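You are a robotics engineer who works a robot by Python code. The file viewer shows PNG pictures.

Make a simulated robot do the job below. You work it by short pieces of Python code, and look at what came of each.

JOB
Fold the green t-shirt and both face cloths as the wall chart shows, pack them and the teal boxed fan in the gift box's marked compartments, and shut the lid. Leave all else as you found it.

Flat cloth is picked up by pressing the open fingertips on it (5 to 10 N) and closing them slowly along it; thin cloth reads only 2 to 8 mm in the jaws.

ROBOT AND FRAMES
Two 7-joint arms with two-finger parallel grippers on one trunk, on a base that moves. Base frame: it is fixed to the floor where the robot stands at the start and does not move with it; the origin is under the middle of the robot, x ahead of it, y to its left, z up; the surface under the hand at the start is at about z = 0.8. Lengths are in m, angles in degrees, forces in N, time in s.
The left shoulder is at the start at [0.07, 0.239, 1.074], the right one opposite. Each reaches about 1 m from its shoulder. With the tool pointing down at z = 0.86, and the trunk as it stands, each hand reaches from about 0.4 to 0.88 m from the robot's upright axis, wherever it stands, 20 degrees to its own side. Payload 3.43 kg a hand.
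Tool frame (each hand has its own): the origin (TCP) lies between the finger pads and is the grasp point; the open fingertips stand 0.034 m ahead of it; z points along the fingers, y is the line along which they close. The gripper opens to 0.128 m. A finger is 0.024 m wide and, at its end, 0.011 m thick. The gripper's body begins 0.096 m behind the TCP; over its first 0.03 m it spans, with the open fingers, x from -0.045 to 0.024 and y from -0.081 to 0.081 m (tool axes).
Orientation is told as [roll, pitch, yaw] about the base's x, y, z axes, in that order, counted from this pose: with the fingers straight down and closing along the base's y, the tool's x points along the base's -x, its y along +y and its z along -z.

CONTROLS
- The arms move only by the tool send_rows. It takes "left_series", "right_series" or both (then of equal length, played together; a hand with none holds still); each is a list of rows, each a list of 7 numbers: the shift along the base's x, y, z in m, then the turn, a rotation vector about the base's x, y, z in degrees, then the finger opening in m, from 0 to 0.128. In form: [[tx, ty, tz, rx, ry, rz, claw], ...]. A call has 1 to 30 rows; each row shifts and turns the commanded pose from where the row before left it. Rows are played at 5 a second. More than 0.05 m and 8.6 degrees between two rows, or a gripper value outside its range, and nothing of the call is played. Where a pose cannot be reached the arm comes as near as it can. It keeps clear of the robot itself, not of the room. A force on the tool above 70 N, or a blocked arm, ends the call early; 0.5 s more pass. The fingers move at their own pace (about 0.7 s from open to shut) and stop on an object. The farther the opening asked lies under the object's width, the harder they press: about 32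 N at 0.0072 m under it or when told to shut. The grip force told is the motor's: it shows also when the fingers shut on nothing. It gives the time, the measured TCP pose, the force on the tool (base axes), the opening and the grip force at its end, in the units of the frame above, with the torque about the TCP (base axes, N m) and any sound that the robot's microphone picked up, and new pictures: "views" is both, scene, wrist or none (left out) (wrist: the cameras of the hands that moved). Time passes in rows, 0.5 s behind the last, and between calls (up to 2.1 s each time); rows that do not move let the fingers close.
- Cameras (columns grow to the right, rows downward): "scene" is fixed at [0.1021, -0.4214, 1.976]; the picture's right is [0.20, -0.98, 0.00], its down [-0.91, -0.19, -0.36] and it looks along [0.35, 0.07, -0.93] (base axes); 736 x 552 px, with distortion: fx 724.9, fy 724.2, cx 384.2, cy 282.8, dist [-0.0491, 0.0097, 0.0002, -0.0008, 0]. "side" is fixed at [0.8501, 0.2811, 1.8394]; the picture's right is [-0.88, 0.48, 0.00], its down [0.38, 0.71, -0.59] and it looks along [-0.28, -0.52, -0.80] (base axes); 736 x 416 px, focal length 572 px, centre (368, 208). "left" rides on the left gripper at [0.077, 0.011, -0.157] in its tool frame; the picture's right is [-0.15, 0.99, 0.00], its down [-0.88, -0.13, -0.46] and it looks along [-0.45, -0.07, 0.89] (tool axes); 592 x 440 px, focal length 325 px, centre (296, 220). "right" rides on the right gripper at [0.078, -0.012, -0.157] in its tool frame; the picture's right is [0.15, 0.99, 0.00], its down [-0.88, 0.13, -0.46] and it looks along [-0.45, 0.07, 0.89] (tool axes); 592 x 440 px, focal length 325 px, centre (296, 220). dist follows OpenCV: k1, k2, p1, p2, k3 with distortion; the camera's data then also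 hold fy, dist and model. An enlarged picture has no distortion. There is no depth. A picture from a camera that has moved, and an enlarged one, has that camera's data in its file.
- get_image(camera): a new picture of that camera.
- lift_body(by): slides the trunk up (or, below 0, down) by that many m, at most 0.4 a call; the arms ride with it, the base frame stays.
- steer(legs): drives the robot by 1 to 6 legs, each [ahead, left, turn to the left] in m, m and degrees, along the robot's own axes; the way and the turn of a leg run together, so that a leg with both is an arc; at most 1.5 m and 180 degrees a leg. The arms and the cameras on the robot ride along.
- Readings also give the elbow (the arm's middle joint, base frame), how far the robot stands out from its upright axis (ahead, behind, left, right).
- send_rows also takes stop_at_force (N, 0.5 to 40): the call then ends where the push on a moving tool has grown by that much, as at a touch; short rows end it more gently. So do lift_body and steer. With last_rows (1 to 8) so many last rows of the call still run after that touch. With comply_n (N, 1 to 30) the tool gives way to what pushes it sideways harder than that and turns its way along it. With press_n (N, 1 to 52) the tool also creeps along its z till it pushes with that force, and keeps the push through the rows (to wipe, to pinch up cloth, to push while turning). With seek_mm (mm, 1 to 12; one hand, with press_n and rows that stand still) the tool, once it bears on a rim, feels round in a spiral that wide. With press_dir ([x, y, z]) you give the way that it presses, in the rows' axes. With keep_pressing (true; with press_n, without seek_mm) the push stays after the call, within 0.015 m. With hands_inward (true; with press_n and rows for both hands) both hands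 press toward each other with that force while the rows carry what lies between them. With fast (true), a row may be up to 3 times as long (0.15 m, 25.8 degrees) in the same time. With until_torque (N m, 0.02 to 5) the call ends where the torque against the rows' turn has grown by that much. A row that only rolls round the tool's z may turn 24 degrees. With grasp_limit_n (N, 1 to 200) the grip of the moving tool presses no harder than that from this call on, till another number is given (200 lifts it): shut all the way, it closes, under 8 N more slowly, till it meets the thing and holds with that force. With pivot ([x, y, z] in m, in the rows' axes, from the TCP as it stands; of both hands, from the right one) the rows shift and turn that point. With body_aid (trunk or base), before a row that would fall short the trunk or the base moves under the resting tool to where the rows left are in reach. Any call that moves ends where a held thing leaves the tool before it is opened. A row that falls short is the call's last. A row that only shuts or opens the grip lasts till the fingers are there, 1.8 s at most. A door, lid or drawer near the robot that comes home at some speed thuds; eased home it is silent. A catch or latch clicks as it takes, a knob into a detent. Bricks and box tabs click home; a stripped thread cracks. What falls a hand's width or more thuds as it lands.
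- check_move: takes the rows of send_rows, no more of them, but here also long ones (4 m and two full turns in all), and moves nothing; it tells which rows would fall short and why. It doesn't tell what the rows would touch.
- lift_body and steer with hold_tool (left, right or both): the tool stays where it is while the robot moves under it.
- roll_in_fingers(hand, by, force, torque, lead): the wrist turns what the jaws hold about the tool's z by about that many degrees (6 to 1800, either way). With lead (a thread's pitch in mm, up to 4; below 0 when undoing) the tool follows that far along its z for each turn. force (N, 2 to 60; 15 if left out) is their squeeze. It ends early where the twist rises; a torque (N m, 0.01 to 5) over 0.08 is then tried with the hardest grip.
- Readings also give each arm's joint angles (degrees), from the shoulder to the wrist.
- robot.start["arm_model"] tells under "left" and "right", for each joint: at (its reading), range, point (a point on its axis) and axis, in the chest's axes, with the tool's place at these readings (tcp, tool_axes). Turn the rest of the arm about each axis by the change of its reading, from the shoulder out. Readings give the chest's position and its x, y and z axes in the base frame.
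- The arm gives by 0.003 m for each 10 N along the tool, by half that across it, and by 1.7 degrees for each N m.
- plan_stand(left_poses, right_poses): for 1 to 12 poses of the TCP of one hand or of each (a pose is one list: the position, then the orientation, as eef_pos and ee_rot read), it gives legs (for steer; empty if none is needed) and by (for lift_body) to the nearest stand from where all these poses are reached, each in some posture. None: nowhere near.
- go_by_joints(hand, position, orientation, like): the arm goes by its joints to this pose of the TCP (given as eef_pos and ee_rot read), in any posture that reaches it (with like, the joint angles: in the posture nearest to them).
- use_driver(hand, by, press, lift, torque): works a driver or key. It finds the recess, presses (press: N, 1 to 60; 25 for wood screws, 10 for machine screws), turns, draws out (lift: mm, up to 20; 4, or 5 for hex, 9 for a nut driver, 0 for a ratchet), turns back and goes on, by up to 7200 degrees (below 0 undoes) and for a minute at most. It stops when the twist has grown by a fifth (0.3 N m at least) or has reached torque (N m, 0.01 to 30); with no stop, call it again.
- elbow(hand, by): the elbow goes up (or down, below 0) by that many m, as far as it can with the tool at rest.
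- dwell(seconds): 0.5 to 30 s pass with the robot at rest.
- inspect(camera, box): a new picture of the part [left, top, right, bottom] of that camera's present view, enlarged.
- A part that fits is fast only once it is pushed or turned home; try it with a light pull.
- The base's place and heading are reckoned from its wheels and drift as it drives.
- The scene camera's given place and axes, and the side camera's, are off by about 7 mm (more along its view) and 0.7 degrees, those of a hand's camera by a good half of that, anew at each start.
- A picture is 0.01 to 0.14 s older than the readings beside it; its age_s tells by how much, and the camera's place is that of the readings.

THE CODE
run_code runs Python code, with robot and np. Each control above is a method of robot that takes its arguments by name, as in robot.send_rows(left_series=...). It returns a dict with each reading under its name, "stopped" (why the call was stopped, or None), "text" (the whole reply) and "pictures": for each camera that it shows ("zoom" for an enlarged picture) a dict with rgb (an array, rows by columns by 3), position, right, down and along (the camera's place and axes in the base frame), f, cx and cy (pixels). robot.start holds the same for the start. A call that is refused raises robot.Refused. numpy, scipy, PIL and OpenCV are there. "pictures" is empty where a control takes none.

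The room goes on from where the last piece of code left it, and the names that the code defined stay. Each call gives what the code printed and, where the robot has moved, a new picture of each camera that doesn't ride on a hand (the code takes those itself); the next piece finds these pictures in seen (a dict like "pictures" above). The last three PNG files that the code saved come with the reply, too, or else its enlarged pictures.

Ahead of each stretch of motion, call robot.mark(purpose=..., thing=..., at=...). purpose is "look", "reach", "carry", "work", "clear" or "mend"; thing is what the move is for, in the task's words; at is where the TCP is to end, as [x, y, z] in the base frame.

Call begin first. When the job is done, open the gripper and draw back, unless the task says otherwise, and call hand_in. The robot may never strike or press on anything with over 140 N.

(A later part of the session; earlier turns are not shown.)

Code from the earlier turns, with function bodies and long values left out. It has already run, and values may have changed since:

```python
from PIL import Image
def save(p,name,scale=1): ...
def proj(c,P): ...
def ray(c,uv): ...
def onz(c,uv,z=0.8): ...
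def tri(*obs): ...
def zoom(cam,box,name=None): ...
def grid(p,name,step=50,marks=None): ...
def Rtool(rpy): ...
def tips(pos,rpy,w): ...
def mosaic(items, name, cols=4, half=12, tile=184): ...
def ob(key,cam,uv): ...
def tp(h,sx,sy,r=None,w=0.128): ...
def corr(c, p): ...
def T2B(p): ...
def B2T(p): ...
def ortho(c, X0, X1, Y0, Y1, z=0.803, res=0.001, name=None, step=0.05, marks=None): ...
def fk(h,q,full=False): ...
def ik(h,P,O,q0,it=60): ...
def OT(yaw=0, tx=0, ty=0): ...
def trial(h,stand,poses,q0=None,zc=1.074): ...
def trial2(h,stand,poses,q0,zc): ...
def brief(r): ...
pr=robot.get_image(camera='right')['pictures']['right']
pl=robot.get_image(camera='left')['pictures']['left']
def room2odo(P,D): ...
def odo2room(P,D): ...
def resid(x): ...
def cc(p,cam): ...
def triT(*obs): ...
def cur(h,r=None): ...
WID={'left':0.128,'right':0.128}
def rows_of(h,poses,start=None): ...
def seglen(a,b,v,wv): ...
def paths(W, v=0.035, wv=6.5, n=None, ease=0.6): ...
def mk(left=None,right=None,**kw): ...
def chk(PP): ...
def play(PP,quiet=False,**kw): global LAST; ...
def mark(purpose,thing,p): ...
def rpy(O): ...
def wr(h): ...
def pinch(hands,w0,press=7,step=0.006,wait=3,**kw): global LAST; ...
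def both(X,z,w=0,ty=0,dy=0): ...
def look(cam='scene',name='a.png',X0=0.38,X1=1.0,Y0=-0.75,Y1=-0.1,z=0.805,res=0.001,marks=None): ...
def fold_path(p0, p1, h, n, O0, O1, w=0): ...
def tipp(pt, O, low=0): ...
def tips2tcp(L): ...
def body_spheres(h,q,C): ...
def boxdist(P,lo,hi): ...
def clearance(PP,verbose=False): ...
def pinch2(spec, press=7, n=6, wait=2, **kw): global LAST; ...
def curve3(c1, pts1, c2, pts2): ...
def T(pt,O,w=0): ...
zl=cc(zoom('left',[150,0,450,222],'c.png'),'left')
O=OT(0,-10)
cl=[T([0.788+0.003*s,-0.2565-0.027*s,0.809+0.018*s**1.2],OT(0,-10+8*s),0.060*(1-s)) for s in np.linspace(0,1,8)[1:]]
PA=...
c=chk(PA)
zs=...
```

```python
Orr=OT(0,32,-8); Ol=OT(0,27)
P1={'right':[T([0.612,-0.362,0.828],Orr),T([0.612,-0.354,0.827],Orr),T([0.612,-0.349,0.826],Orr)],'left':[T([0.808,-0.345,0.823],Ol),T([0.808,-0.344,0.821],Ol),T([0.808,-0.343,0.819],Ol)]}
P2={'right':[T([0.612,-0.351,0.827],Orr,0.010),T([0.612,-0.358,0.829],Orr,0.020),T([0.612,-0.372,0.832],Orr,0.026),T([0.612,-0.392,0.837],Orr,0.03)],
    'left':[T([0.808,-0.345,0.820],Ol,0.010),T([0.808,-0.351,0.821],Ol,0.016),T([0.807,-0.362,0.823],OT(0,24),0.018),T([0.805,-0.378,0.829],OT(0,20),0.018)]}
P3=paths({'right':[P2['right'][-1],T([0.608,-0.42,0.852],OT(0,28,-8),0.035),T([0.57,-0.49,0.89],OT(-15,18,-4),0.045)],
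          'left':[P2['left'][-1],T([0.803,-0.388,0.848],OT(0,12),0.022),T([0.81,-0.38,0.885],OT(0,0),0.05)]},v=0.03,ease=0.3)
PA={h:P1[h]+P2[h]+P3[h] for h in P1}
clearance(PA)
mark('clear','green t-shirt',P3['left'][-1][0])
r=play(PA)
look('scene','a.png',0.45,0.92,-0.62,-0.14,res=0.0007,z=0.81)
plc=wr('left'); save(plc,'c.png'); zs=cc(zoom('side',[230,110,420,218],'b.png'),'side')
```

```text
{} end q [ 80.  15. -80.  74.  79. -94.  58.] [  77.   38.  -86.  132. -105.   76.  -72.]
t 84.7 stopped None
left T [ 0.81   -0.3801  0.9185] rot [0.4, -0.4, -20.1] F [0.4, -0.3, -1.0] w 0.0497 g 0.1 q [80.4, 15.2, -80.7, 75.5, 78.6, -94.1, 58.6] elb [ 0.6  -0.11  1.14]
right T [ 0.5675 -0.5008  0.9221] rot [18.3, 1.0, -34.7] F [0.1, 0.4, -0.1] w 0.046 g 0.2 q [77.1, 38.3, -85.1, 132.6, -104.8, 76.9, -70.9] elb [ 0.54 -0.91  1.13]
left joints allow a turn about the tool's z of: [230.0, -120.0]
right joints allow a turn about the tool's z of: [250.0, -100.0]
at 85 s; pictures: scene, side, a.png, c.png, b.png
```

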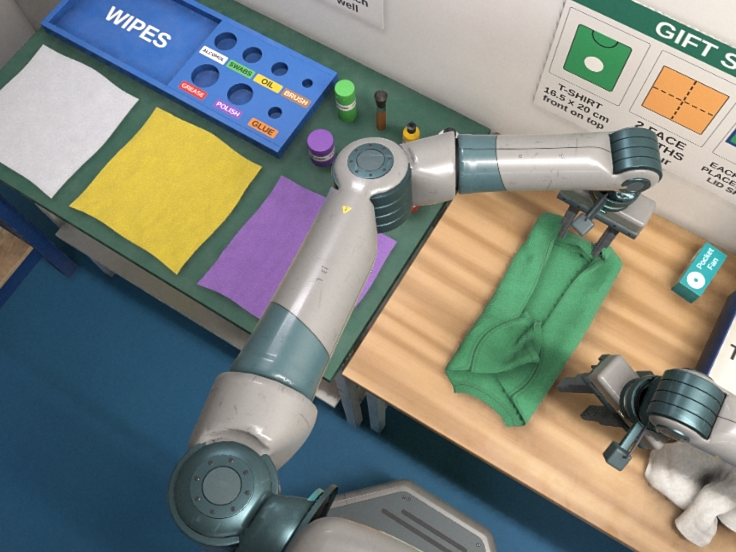

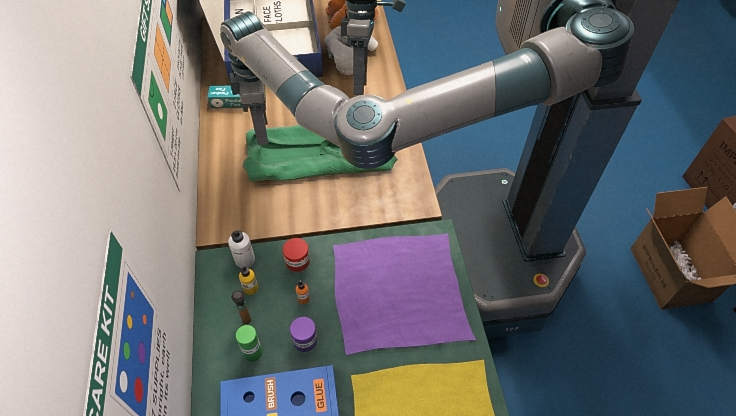

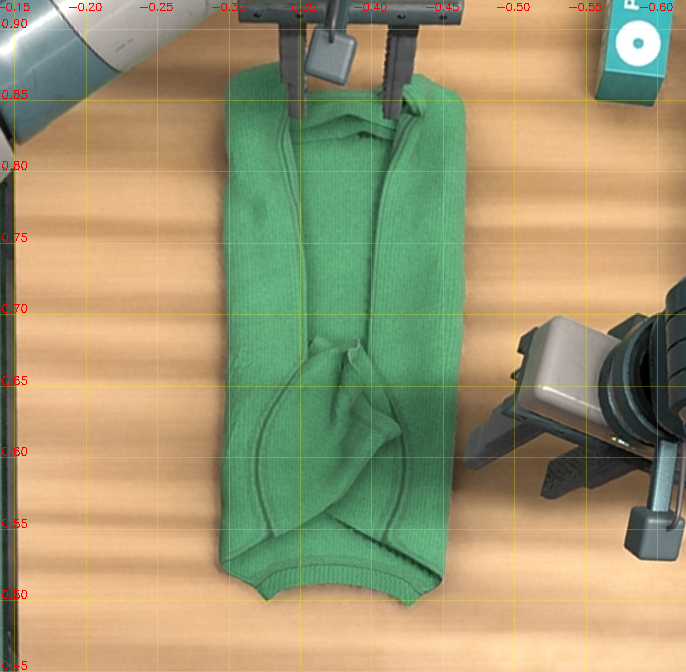

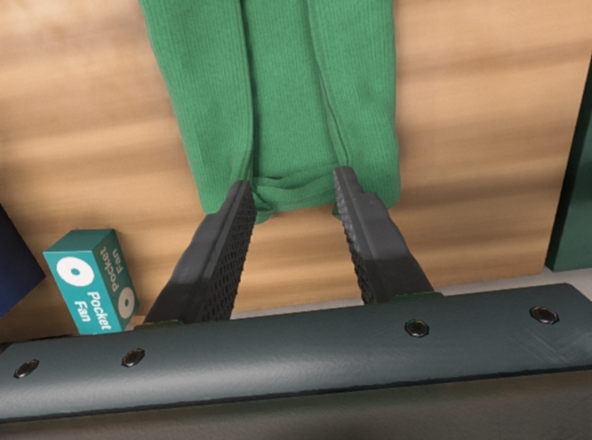

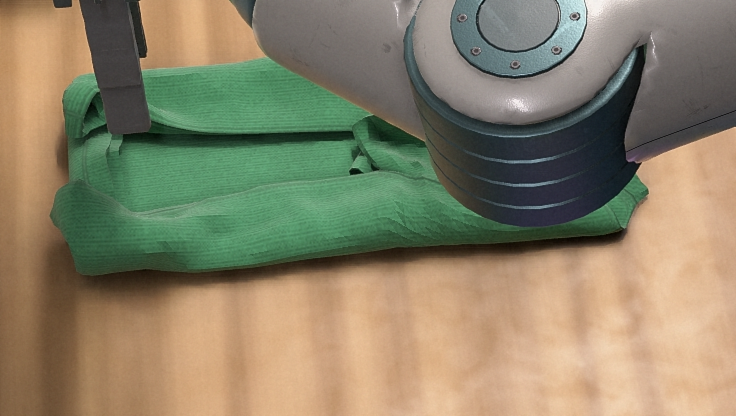

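```python
O=OT(0)
PA=mk(left=[T([0.834,-0.381,0.856],O,0.122),T([0.836,-0.381,0.828],O,0.116),T([0.836,-0.381,0.813],O,0.104)],v=0.016)
clearance(PA)
mark('work','green t-shirt',PA['left'][-1][0])
r=play(PA,quiet=True)
r=robot.send_rows(left_series=[[0,0,0,0,0,0,0.104]]*4,press_n=12); LAST=r; brief(r)
zoom('left',[60,40,532,300],'c.png')
# on to the collar corners
Ol=OT(-90,-14); Orr=OT(-90,16)
PA=mk(left=[T([0.834,-0.378,0.86],OT(-4),0.10),T([0.70,-0.31,0.89],OT(-50,-8),0.06),T([0.535,-0.313,0.86],Ol,0.034)],
      right=[(cur('right')[0]+[0,0,0.001],OT(-20,18),0.045),T([0.545,-0.47,0.88],OT(-55,17),0.04),T([0.528,-0.438,0.86],Orr,0.034)])
clearance(PA); c=chk(PA)
if 'every row' in c['text']:
    mark('reach','green t-shirt',PA['left'][-1][0])
    r=play(PA)
    look('scene','a.png',0.45,0.92,-0.62,-0.14,res=0.0007,z=0.81)
    zs=cc(zoom('side',[230,110,420,218],'b.png'),'side')
```

```text
{} end q [ 76.  12. -83.  64.  76. -88.  52.] [  77.   38.  -85.  133. -105.   77.  -71.]
t 88.0 stopped None
left T [ 0.8359 -0.3809  0.8428] rot [-0.3, 0.2, -19.4] F [-0.4, 1.1, 9.6] w 0.1043 g 0.0 q [75.9, 11.8, -83.0, 64.1, 76.0, -87.4, 52.0] elb [ 0.6  -0.14  1.1 ]
right T [ 0.5669 -0.5007  0.9221] rot [18.3, 0.9, -34.6] F [0.2, 0.3, -0.3] w 0.046 g 0.2 q [77.2, 38.3, -85.1, 132.5, -104.7, 76.9, -71.0] elb [ 0.54 -0.91  1.13]
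{} end q [ 70.  45. -82. 135.  76. -81.  -1.] [  70.   28.  -83.  131. -108.   84.   10.]
17 rows: every row is in reach
t 92.8 stopped None
left T [ 0.5347 -0.3041  0.8886] rot [0.3, -14.3, -110.0] F [0.5, 0.8, -0.7] w 0.0332 g 0.0 q [70.1, 45.1, -82.9, 135.8, 74.9, -80.8, -1.1] elb [0.49 0.09 1.1 ]
right T [ 0.5288 -0.4472  0.8925] rot [-0.1, 15.8, -109.7] F [0.4, 0.3, 0.1] w 0.0341 g 0.1 q [69.7, 28.3, -82.7, 131.5, -108.2, 84.2, 10.8] elb [ 0.56 -0.85  1.07]
left joints allow a turn about the tool's z of: [170.0, -180.0]
right joints allow a turn about the tool's z of: [170.0, -190.0]
at 93 s; pictures: scene, side, c.png, a.png, b.png
```

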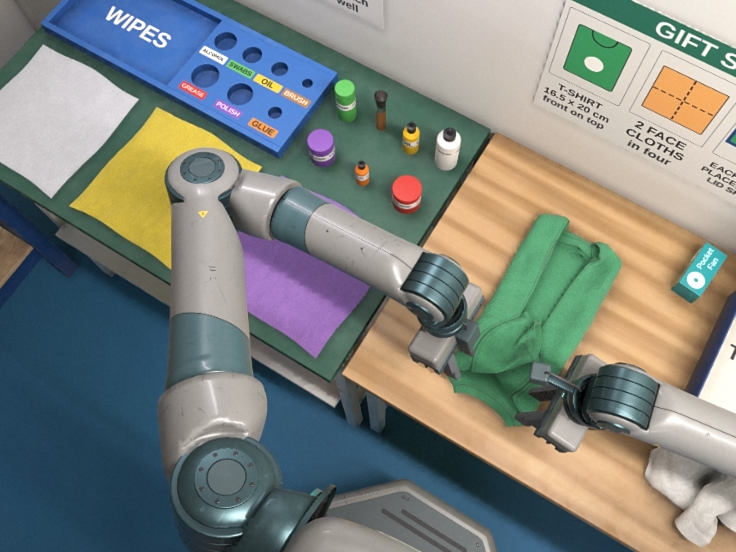

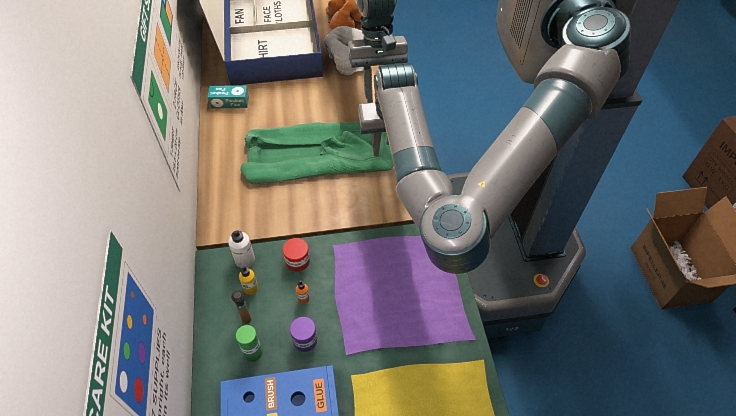

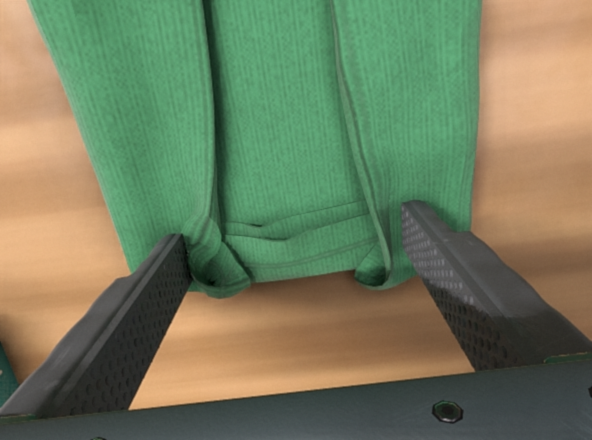

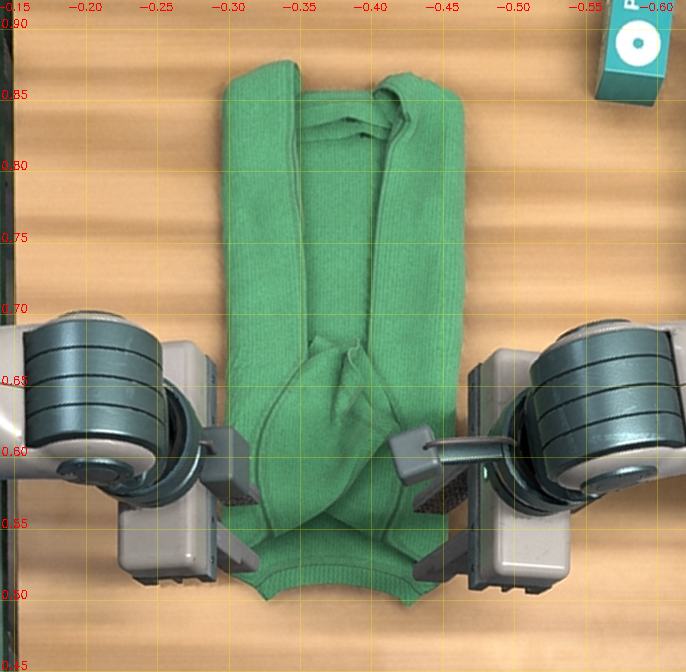

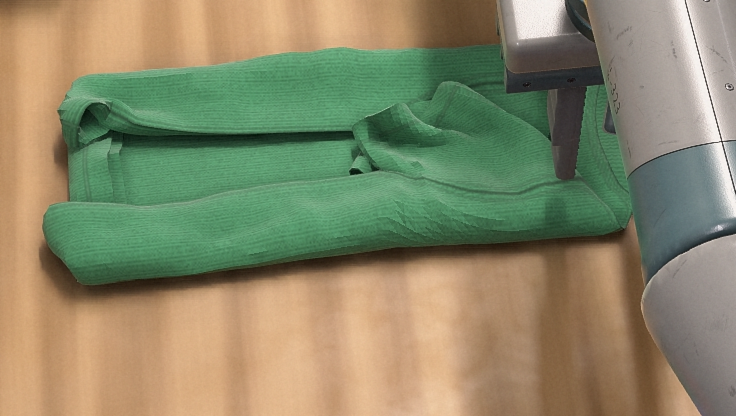

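```python
PA=mk(left=[T([0.5345,-0.317,0.812],Ol,0.029)],right=[T([0.5275,-0.430,0.812],Orr,0.029)],v=0.016)
mark('reach','green t-shirt',PA['left'][-1][0])
r=play(PA,quiet=True)
def pinch2(spec,press=7,n=5,wait=2,**kw):
    global LAST
    ser={}
    for h,sh in spec.items():
        w0=WID[h]; ws=np.linspace(w0,0.0,n+2)[1:-1]; d=T2B(np.asarray(sh,float))/n
        ser[h+'_series']=[[0,0,0,0,0,0,float(w0)]]*wait+[[float(d[0]),float(d[1]),0,0,0,0,float(w)] for w in ws]+[[0,0,0,0,0,0,0.0]]
    r=robot.send_rows(**ser,press_n=press,**kw); LAST=r
    for h in spec: WID[h]=0
    brief(r); return r
r=pinch2({'left':[-0.011,0,0],'right':[-0.011,0,0]},press=8,n=4,wait=3)
zoom('left',[176,60,416,240],'b.png'); zoom('right',[176,60,416,240],'c.png')
look('scene','a.png',0.45,0.92,-0.62,-0.14,res=0.0007,z=0.81)
```

```text
t 101.0 stopped None
left T [ 0.5249 -0.3115  0.8392] rot [0.1, -13.8, -109.8] F [2.6, -0.7, 9.2] w 0.0051 g 4.2 q [64.8, 43.7, -85.8, 134.4, 67.6, -79.3, -0.8] elb [0.49 0.08 1.06]
right T [ 0.5172 -0.4376  0.8397] rot [0.2, 16.2, -110.3] F [2.0, -0.5, 7.3] w 0.0053 g 4.0 q [64.6, 27.4, -86.9, 130.2, -116.5, 81.9, 11.3] elb [ 0.55 -0.84  1.04]
at 101 s; pictures: scene, side, b.png, c.png, a.png
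```

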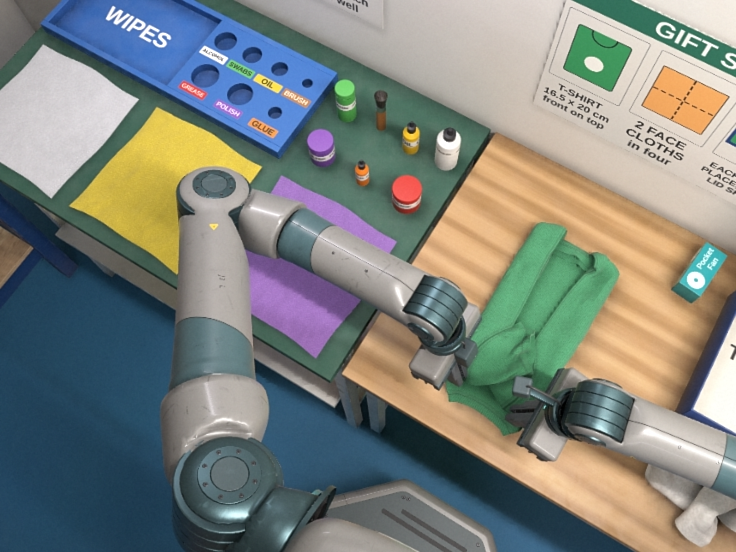

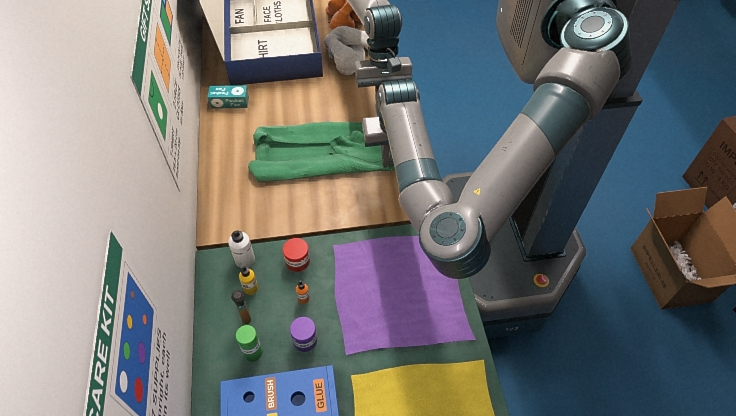

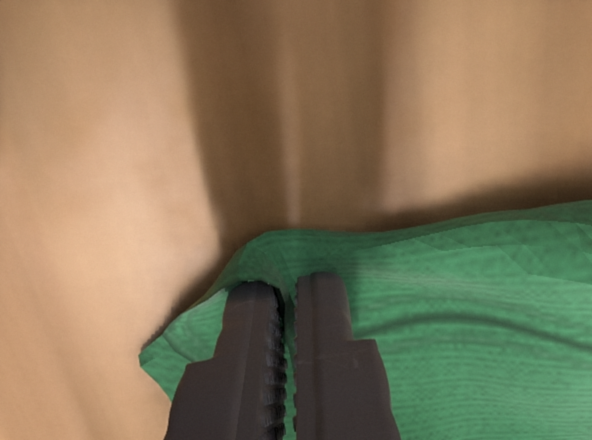

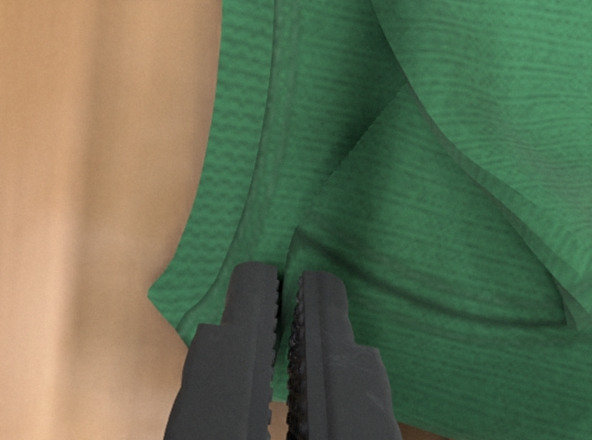

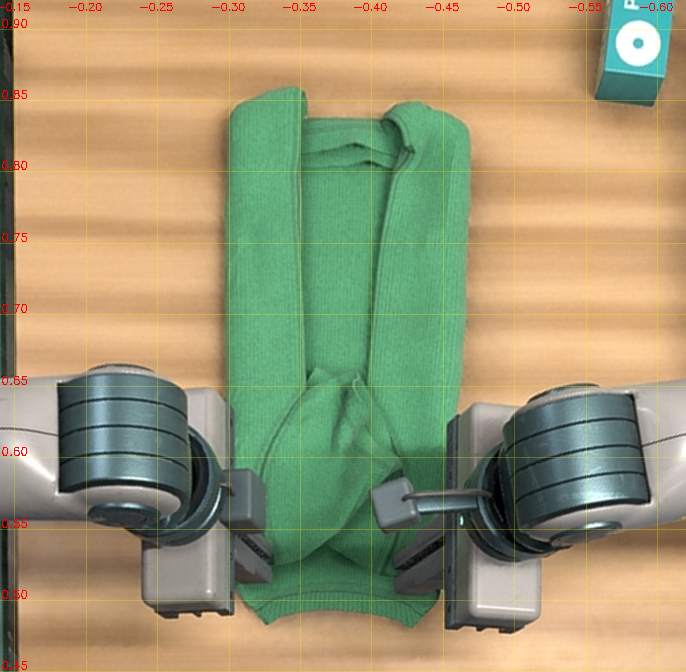

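```python
xl,xr=0.5245,0.517
def coll(dx,z,ty=0,w=0,dy=0): return T([xl+dx,-0.3195+dy,z],OT(-90,-14,ty),w),T([xr+dx,-0.4285+dy,z],OT(-90,16,ty),w)
wp=[coll(0,0.809),coll(-0.003,0.816),coll(-0.008,0.828),coll(-0.011,0.837)]
mark('work','green t-shirt',wp[-1][0][0])
r=play({'left':[a for a,b in wp],'right':[b for a,b in wp]})
zoom('left',[176,60,416,240],'b.png'); zoom('right',[176,60,416,240],'c.png')
zoom('scene',[430,330,580,442],'a.png')
```

```text
t 102.3 stopped None
left T [ 0.512  -0.3112  0.8671] rot [-0.2, -13.8, -109.8] F [0.8, 0.5, -0.7] w 0.002 g 31.6 q [67.1, 43.8, -84.2, 138.0, 70.8, -81.5, 2.3] elb [0.49 0.08 1.08]
right T [ 0.5054 -0.4378  0.8667] rot [0.0, 16.0, -109.6] F [0.0, 0.7, 0.0] w 0.0022 g 31.8 q [66.7, 26.8, -85.2, 133.3, -113.3, 84.3, 13.9] elb [ 0.55 -0.83  1.05]
left joints allow a turn about the tool's z of: [180.0, -180.0]
right joints allow a turn about the tool's z of: [170.0, -230.0]
at 102 s; pictures: scene, side, b.png, c.png, a.png
```

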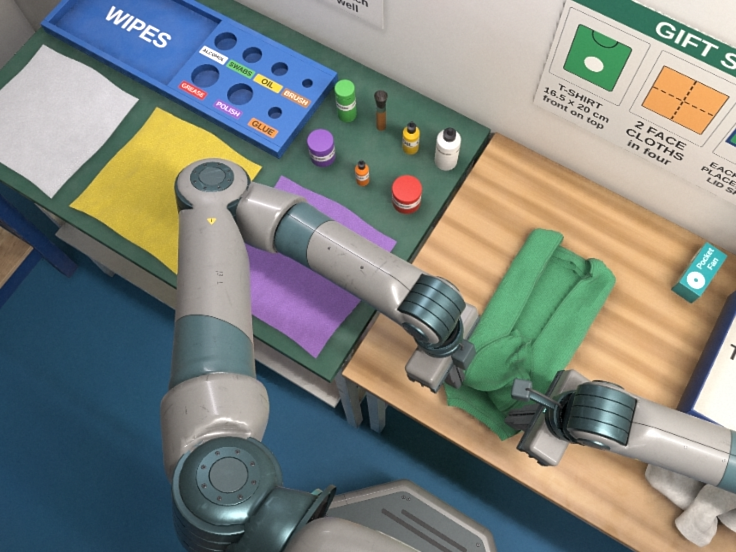

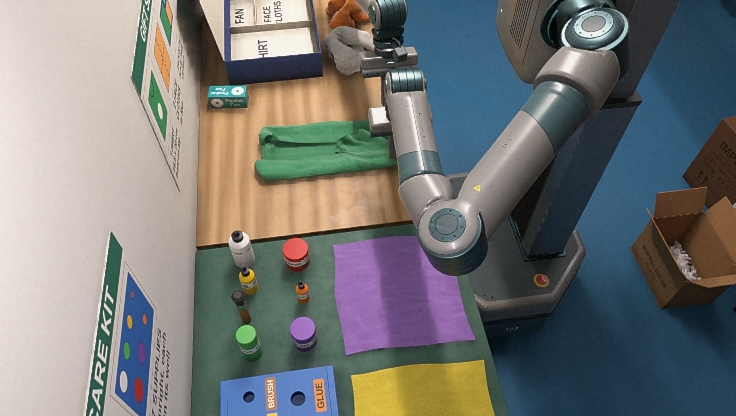

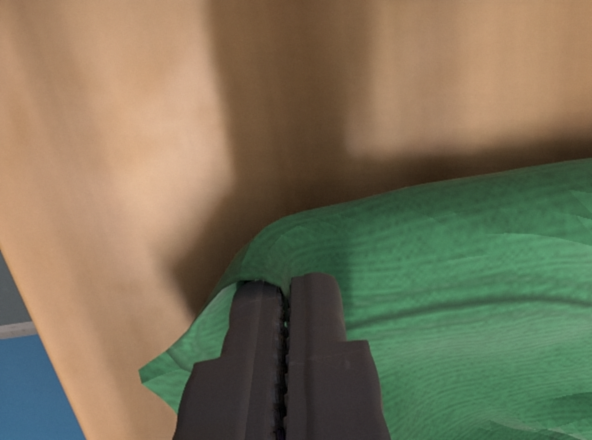

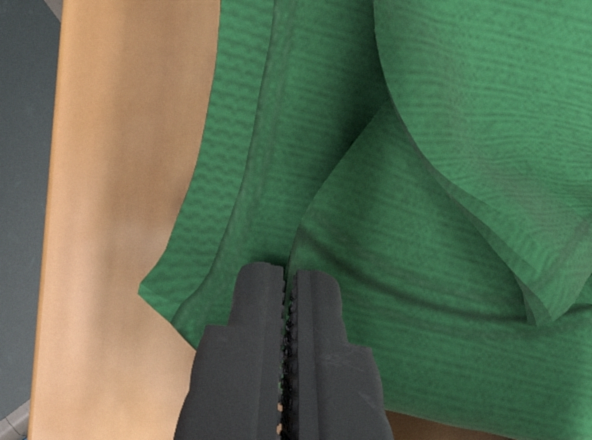

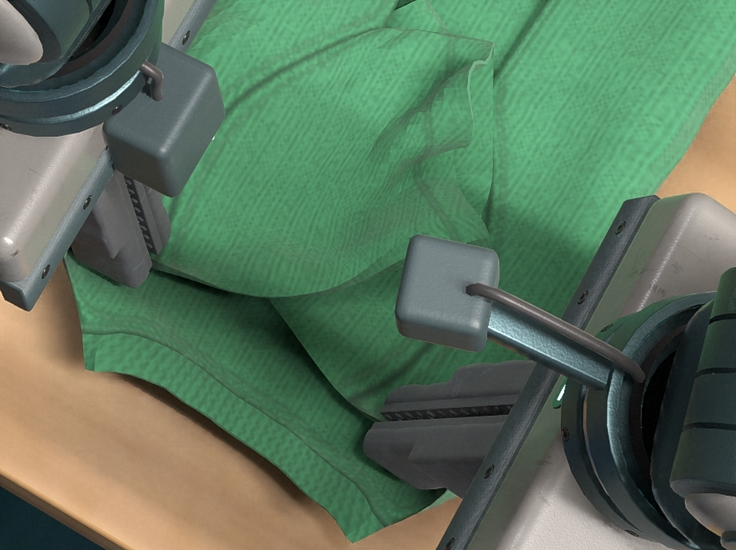

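```python
wp=[coll(-0.015,0.862),coll(0.007,0.905,2),coll(0.06,0.947,6,dy=-0.001),coll(0.125,0.958,10,dy=-0.003)]
PA=mk(left=[a for a,b in wp],right=[b for a,b in wp],v=0.017)
clearance(PA); c=chk(PA)
if 'every row' in c['text']:
    mark('work','green t-shirt',wp[-1][0][0])
    r=play(PA)
    zoom('left',[120,20,480,290],'c.png'); zoom('right',[120,20,480,290],'b.png')
    look('scene','a.png',0.45,0.92,-0.62,-0.14,res=0.0007,z=0.81)
```

```text
{} end q [ 81.  37. -76. 107. 100. -91. -20.] [ 79.  25. -74. 104. -84.  90. -11.]
14 rows: every row is in reach
t 106.1 stopped None
left T [ 0.6561 -0.3143  0.9903] rot [-10.2, -14.2, -108.6] F [0.0, -0.1, -1.1] w 0.002 g 32.0 q [81.0, 36.9, -75.2, 107.6, 100.1, -91.0, -19.4] elb [0.54 0.04 1.16]
right T [ 0.6479 -0.4407  0.9895] rot [-10.1, 15.8, -110.9] F [-0.3, 0.9, -0.1] w 0.0022 g 32.4 q [79.3, 24.6, -73.6, 105.0, -84.0, 90.1, -10.3] elb [ 0.59 -0.82  1.14]
left joints allow a turn about the tool's z of: [150.0, -190.0]
right joints allow a turn about the tool's z of: [180.0, -160.0]
at 107 s; pictures: scene, side, c.png, b.png, a.png
```

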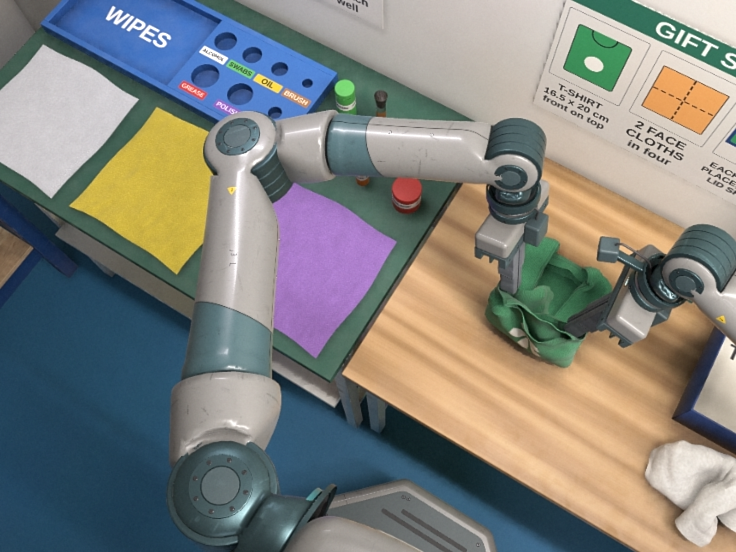

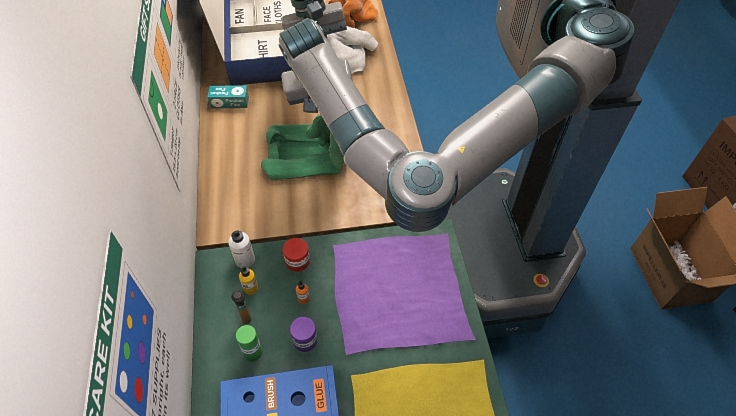

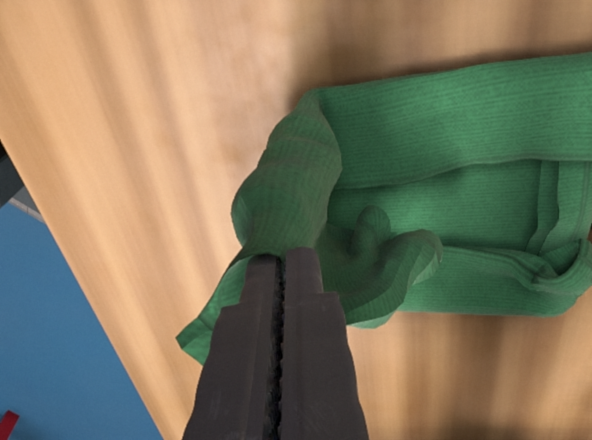

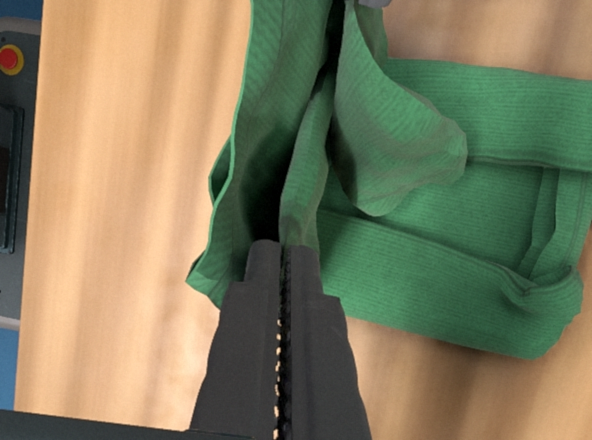

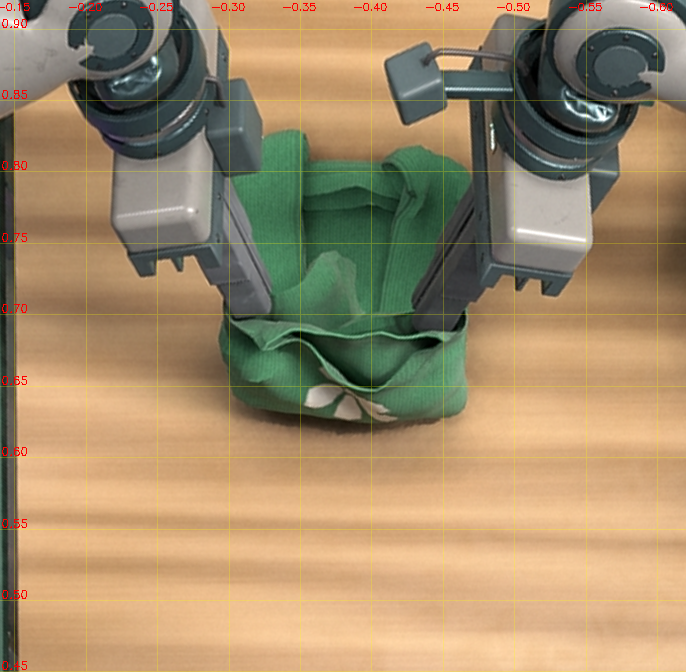

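```python
def coll2(XL,XR,z,ty,w=0,dy=0): return T([XL,-0.3195+dy,z],OT(-90,-14,ty),w),T([XR,-0.4285+dy,z],OT(-90,16,ty),w)
wp=[coll2(0.715,0.712,0.938,14,dy=-0.012),coll2(0.775,0.776,0.888,18,dy=-0.018),coll2(0.806,0.809,0.838,20,dy=-0.008)]
PA=mk(left=[a for a,b in wp],right=[b for a,b in wp],v=0.016)
clearance(PA); c=chk(PA)
if 'every row' in c['text']:
    mark('work','green t-shirt',wp[-1][0][0])
    r=play(PA)
    zoom('right',[60,0,460,300],'b.png'); zs=cc(zoom('side',[220,100,380,190],'c.png'),'side')
    look('scene','a.png',0.55,0.95,-0.56,-0.20,res=0.0006,z=0.825)
```

```text
{'wall left': (0.023, 14), 'wall right': (0.02, 14)} end q [ 76.  16. -80.  50.  99. -96. -56.] [ 76.   5. -77.  41. -83.  94. -55.]
15 rows: every row is in reach
t 110.7 stopped None
left T [ 0.8171 -0.319   0.869 ] rot [-20.2, -13.6, -107.2] F [-0.6, 0.6, -0.8] w 0.002 g 32.2 q [76.5, 16.5, -79.1, 52.0, 98.0, -95.7, -54.9] elb [ 0.6  -0.1   1.11]
right T [ 0.82   -0.4457  0.869 ] rot [-20.6, 15.9, -113.0] F [-0.1, 0.5, 0.0] w 0.002 g 31.2 q [76.0, 6.5, -76.7, 44.4, -83.0, 94.0, -52.6] elb [ 0.61 -0.69  1.11]
left joints allow a turn about the tool's z of: [110.0, -230.0]
right joints allow a turn about the tool's z of: [230.0, -110.0]
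at 112 s; pictures: scene, side, b.png, c.png, a.png
```

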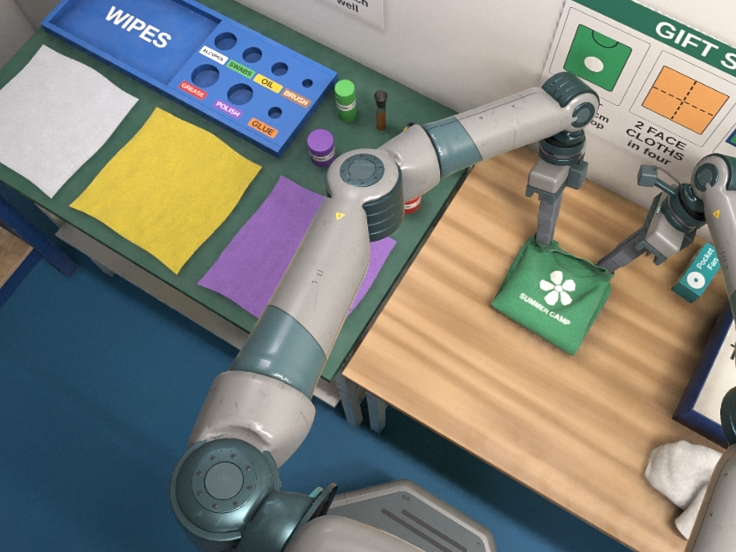

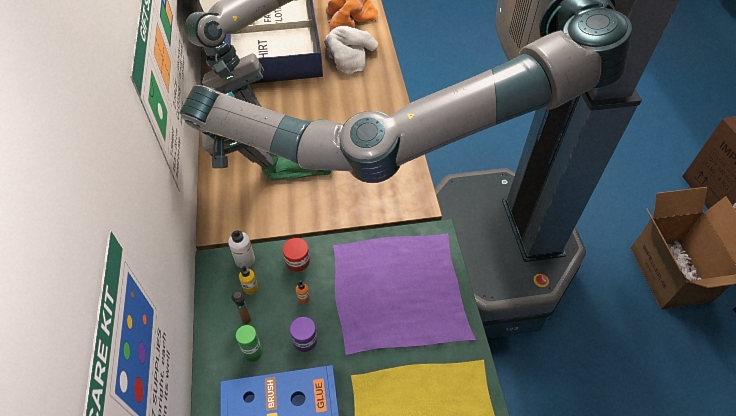

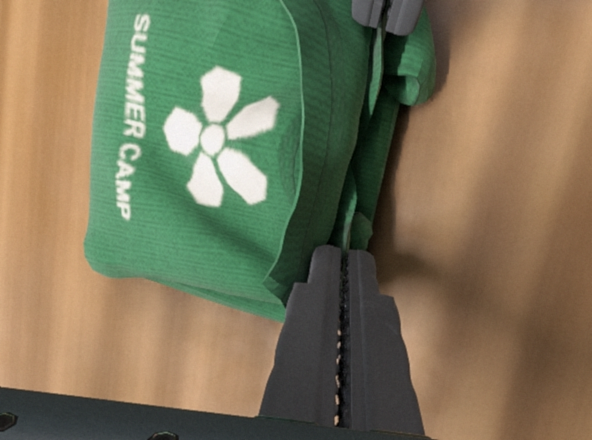

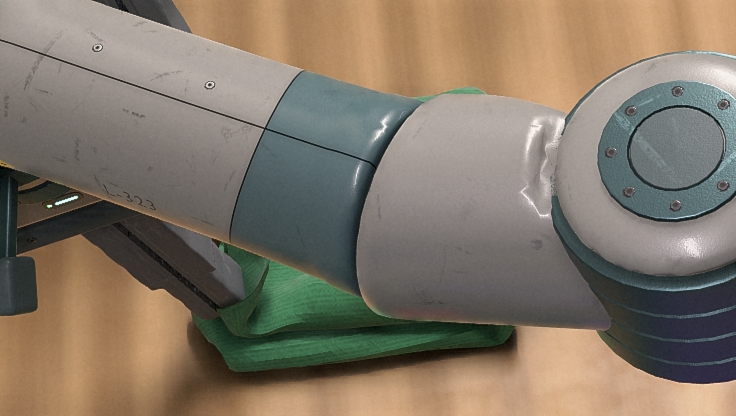

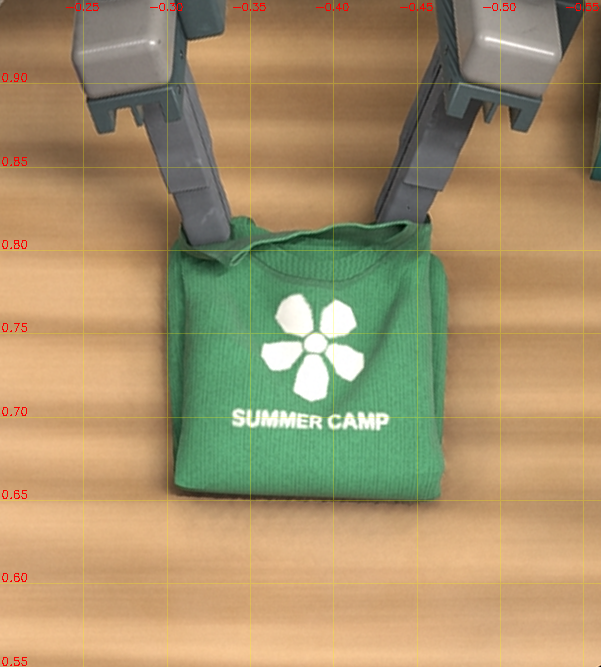

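```python
wp=[coll2(0.808,0.811,0.836,20,0.0,dy=-0.005),coll2(0.813,0.816,0.837,20,0.010,dy=-0.005),coll2(0.819,0.822,0.841,18,0.012,dy=-0.005),coll2(0.829,0.832,0.846,15,0.012,dy=-0.005),coll2(0.842,0.845,0.850,11,0.012,dy=-0.005),coll2(0.853,0.856,0.858,7,0.012,dy=-0.005),coll2(0.856,0.859,0.875,5,0.012,dy=-0.005)]
P2={'left':[a for a,b in wp],'right':[b for a,b in wp]}
P3=paths({'left':[P2['left'][-1],T([0.835,-0.305,0.895],OT(-70,-14,2),0.025),T([0.79,-0.295,0.895],OT(-20,-10),0.05)],
          'right':[P2['right'][-1],T([0.835,-0.455,0.895],OT(-70,17,2),0.025),T([0.79,-0.47,0.895],OT(-20,18),0.05)]},v=0.03,wv=7.5,ease=0.3)
PA={h:P2[h]+P3[h] for h in P2}
clearance(PA); c=chk(PA)
if 'every row' in c['text']:
    mark('clear','green t-shirt',P3['left'][-1][0])
    r=play(PA)
    save(wr('right'),'b.png'); zs=cc(zoom('side',[220,100,380,190],'c.png'),'side')
    look('scene','a.png',0.55,0.95,-0.56,-0.20,res=0.0006,z=0.82)
```

```text
{'wall left': (0.013, 5), 'wall right': (0.01, 5)} end q [ 80.  31. -80.  87.  87. -86.  34.] [  77.   25.  -77.   84.  -92.   81. -103.]
18 rows: every row is in reach
t 118.8 stopped None
left T [ 0.7898 -0.2895  0.9281] rot [-9.6, -3.4, -39.3] F [0.3, 0.2, -0.3] w 0.0486 g 0.1 q [81.2, 31.7, -81.6, 87.1, 88.1, -84.9, 34.5] elb [0.56 0.01 1.15]
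right T [ 0.7898 -0.4811  0.9272] rot [16.4, 6.0, -39.1] F [0.7, 0.1, -0.2] w 0.051 g 0.0 q [78.0, 25.0, -77.6, 85.2, -92.6, 81.1, -101.5] elb [ 0.58 -0.82  1.13]
left joints allow a turn about the tool's z of: [200.0, -140.0]
right joints allow a turn about the tool's z of: [270.0, -70.0]
at 119 s; pictures: scene, side, b.png, c.png, a.png
```

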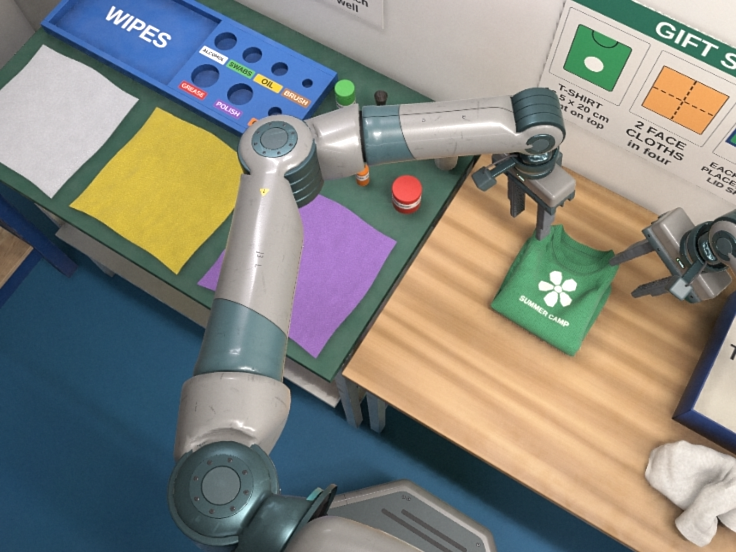

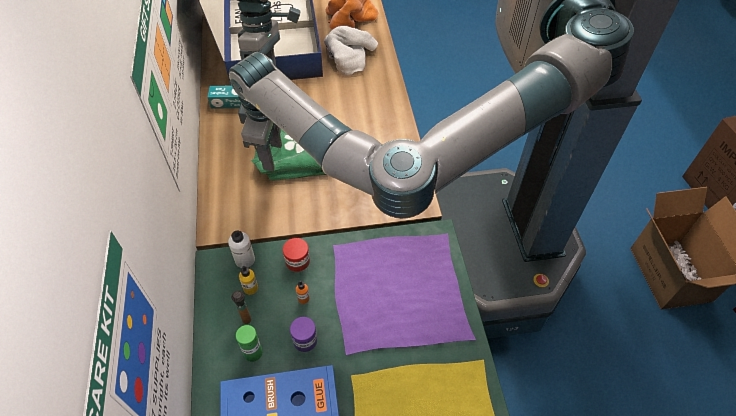

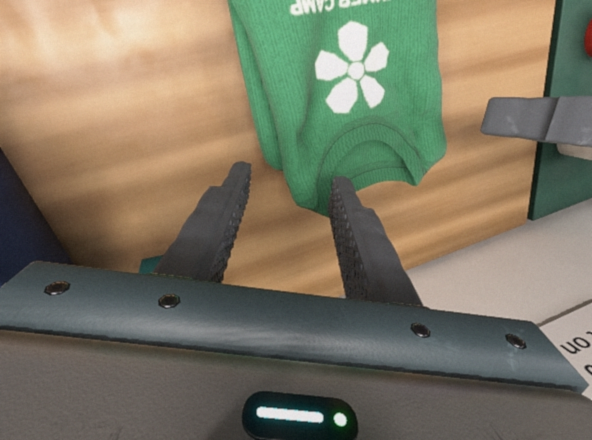

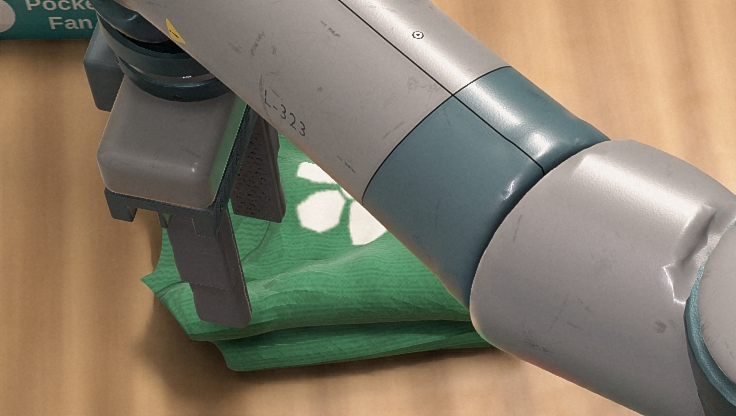

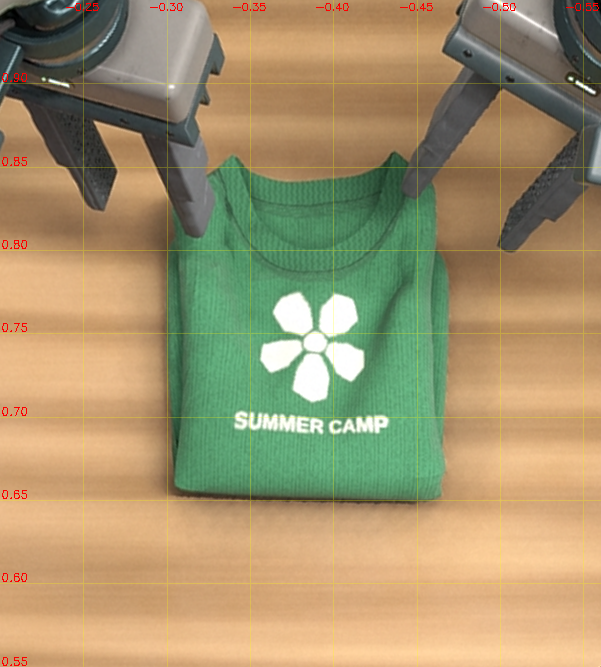

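```python
prc=wr('right'); zc=cc(zoom('scene',[480,210,640,370],'a.png'),'scene')
zs2=cc(zoom('side',[200,0,340,90],'b.png'),'side')
pl5=cc(pl,'left'); pr5=cc(pr,'right')
im=Image.fromarray(pl['rgb']).crop((0,80,200,330)).resize((800,1000),Image.LANCZOS); im.save('c.png')
scc=cc(seen['scene'],'scene')
print('flower',triT((prc,(357,70)),(scc,(557,288))))
print('tipL',triT((prc,(415,186)),(scc,(562,225))))
```

```text
flower (array([ 0.7365, -0.3871,  0.8373]), [0.0011, 0.0011])
tipL (array([ 0.8466, -0.3412,  0.8371]), [0.0003, 0.0003])
at 119 s; pictures: a.png, b.png, c.png
```

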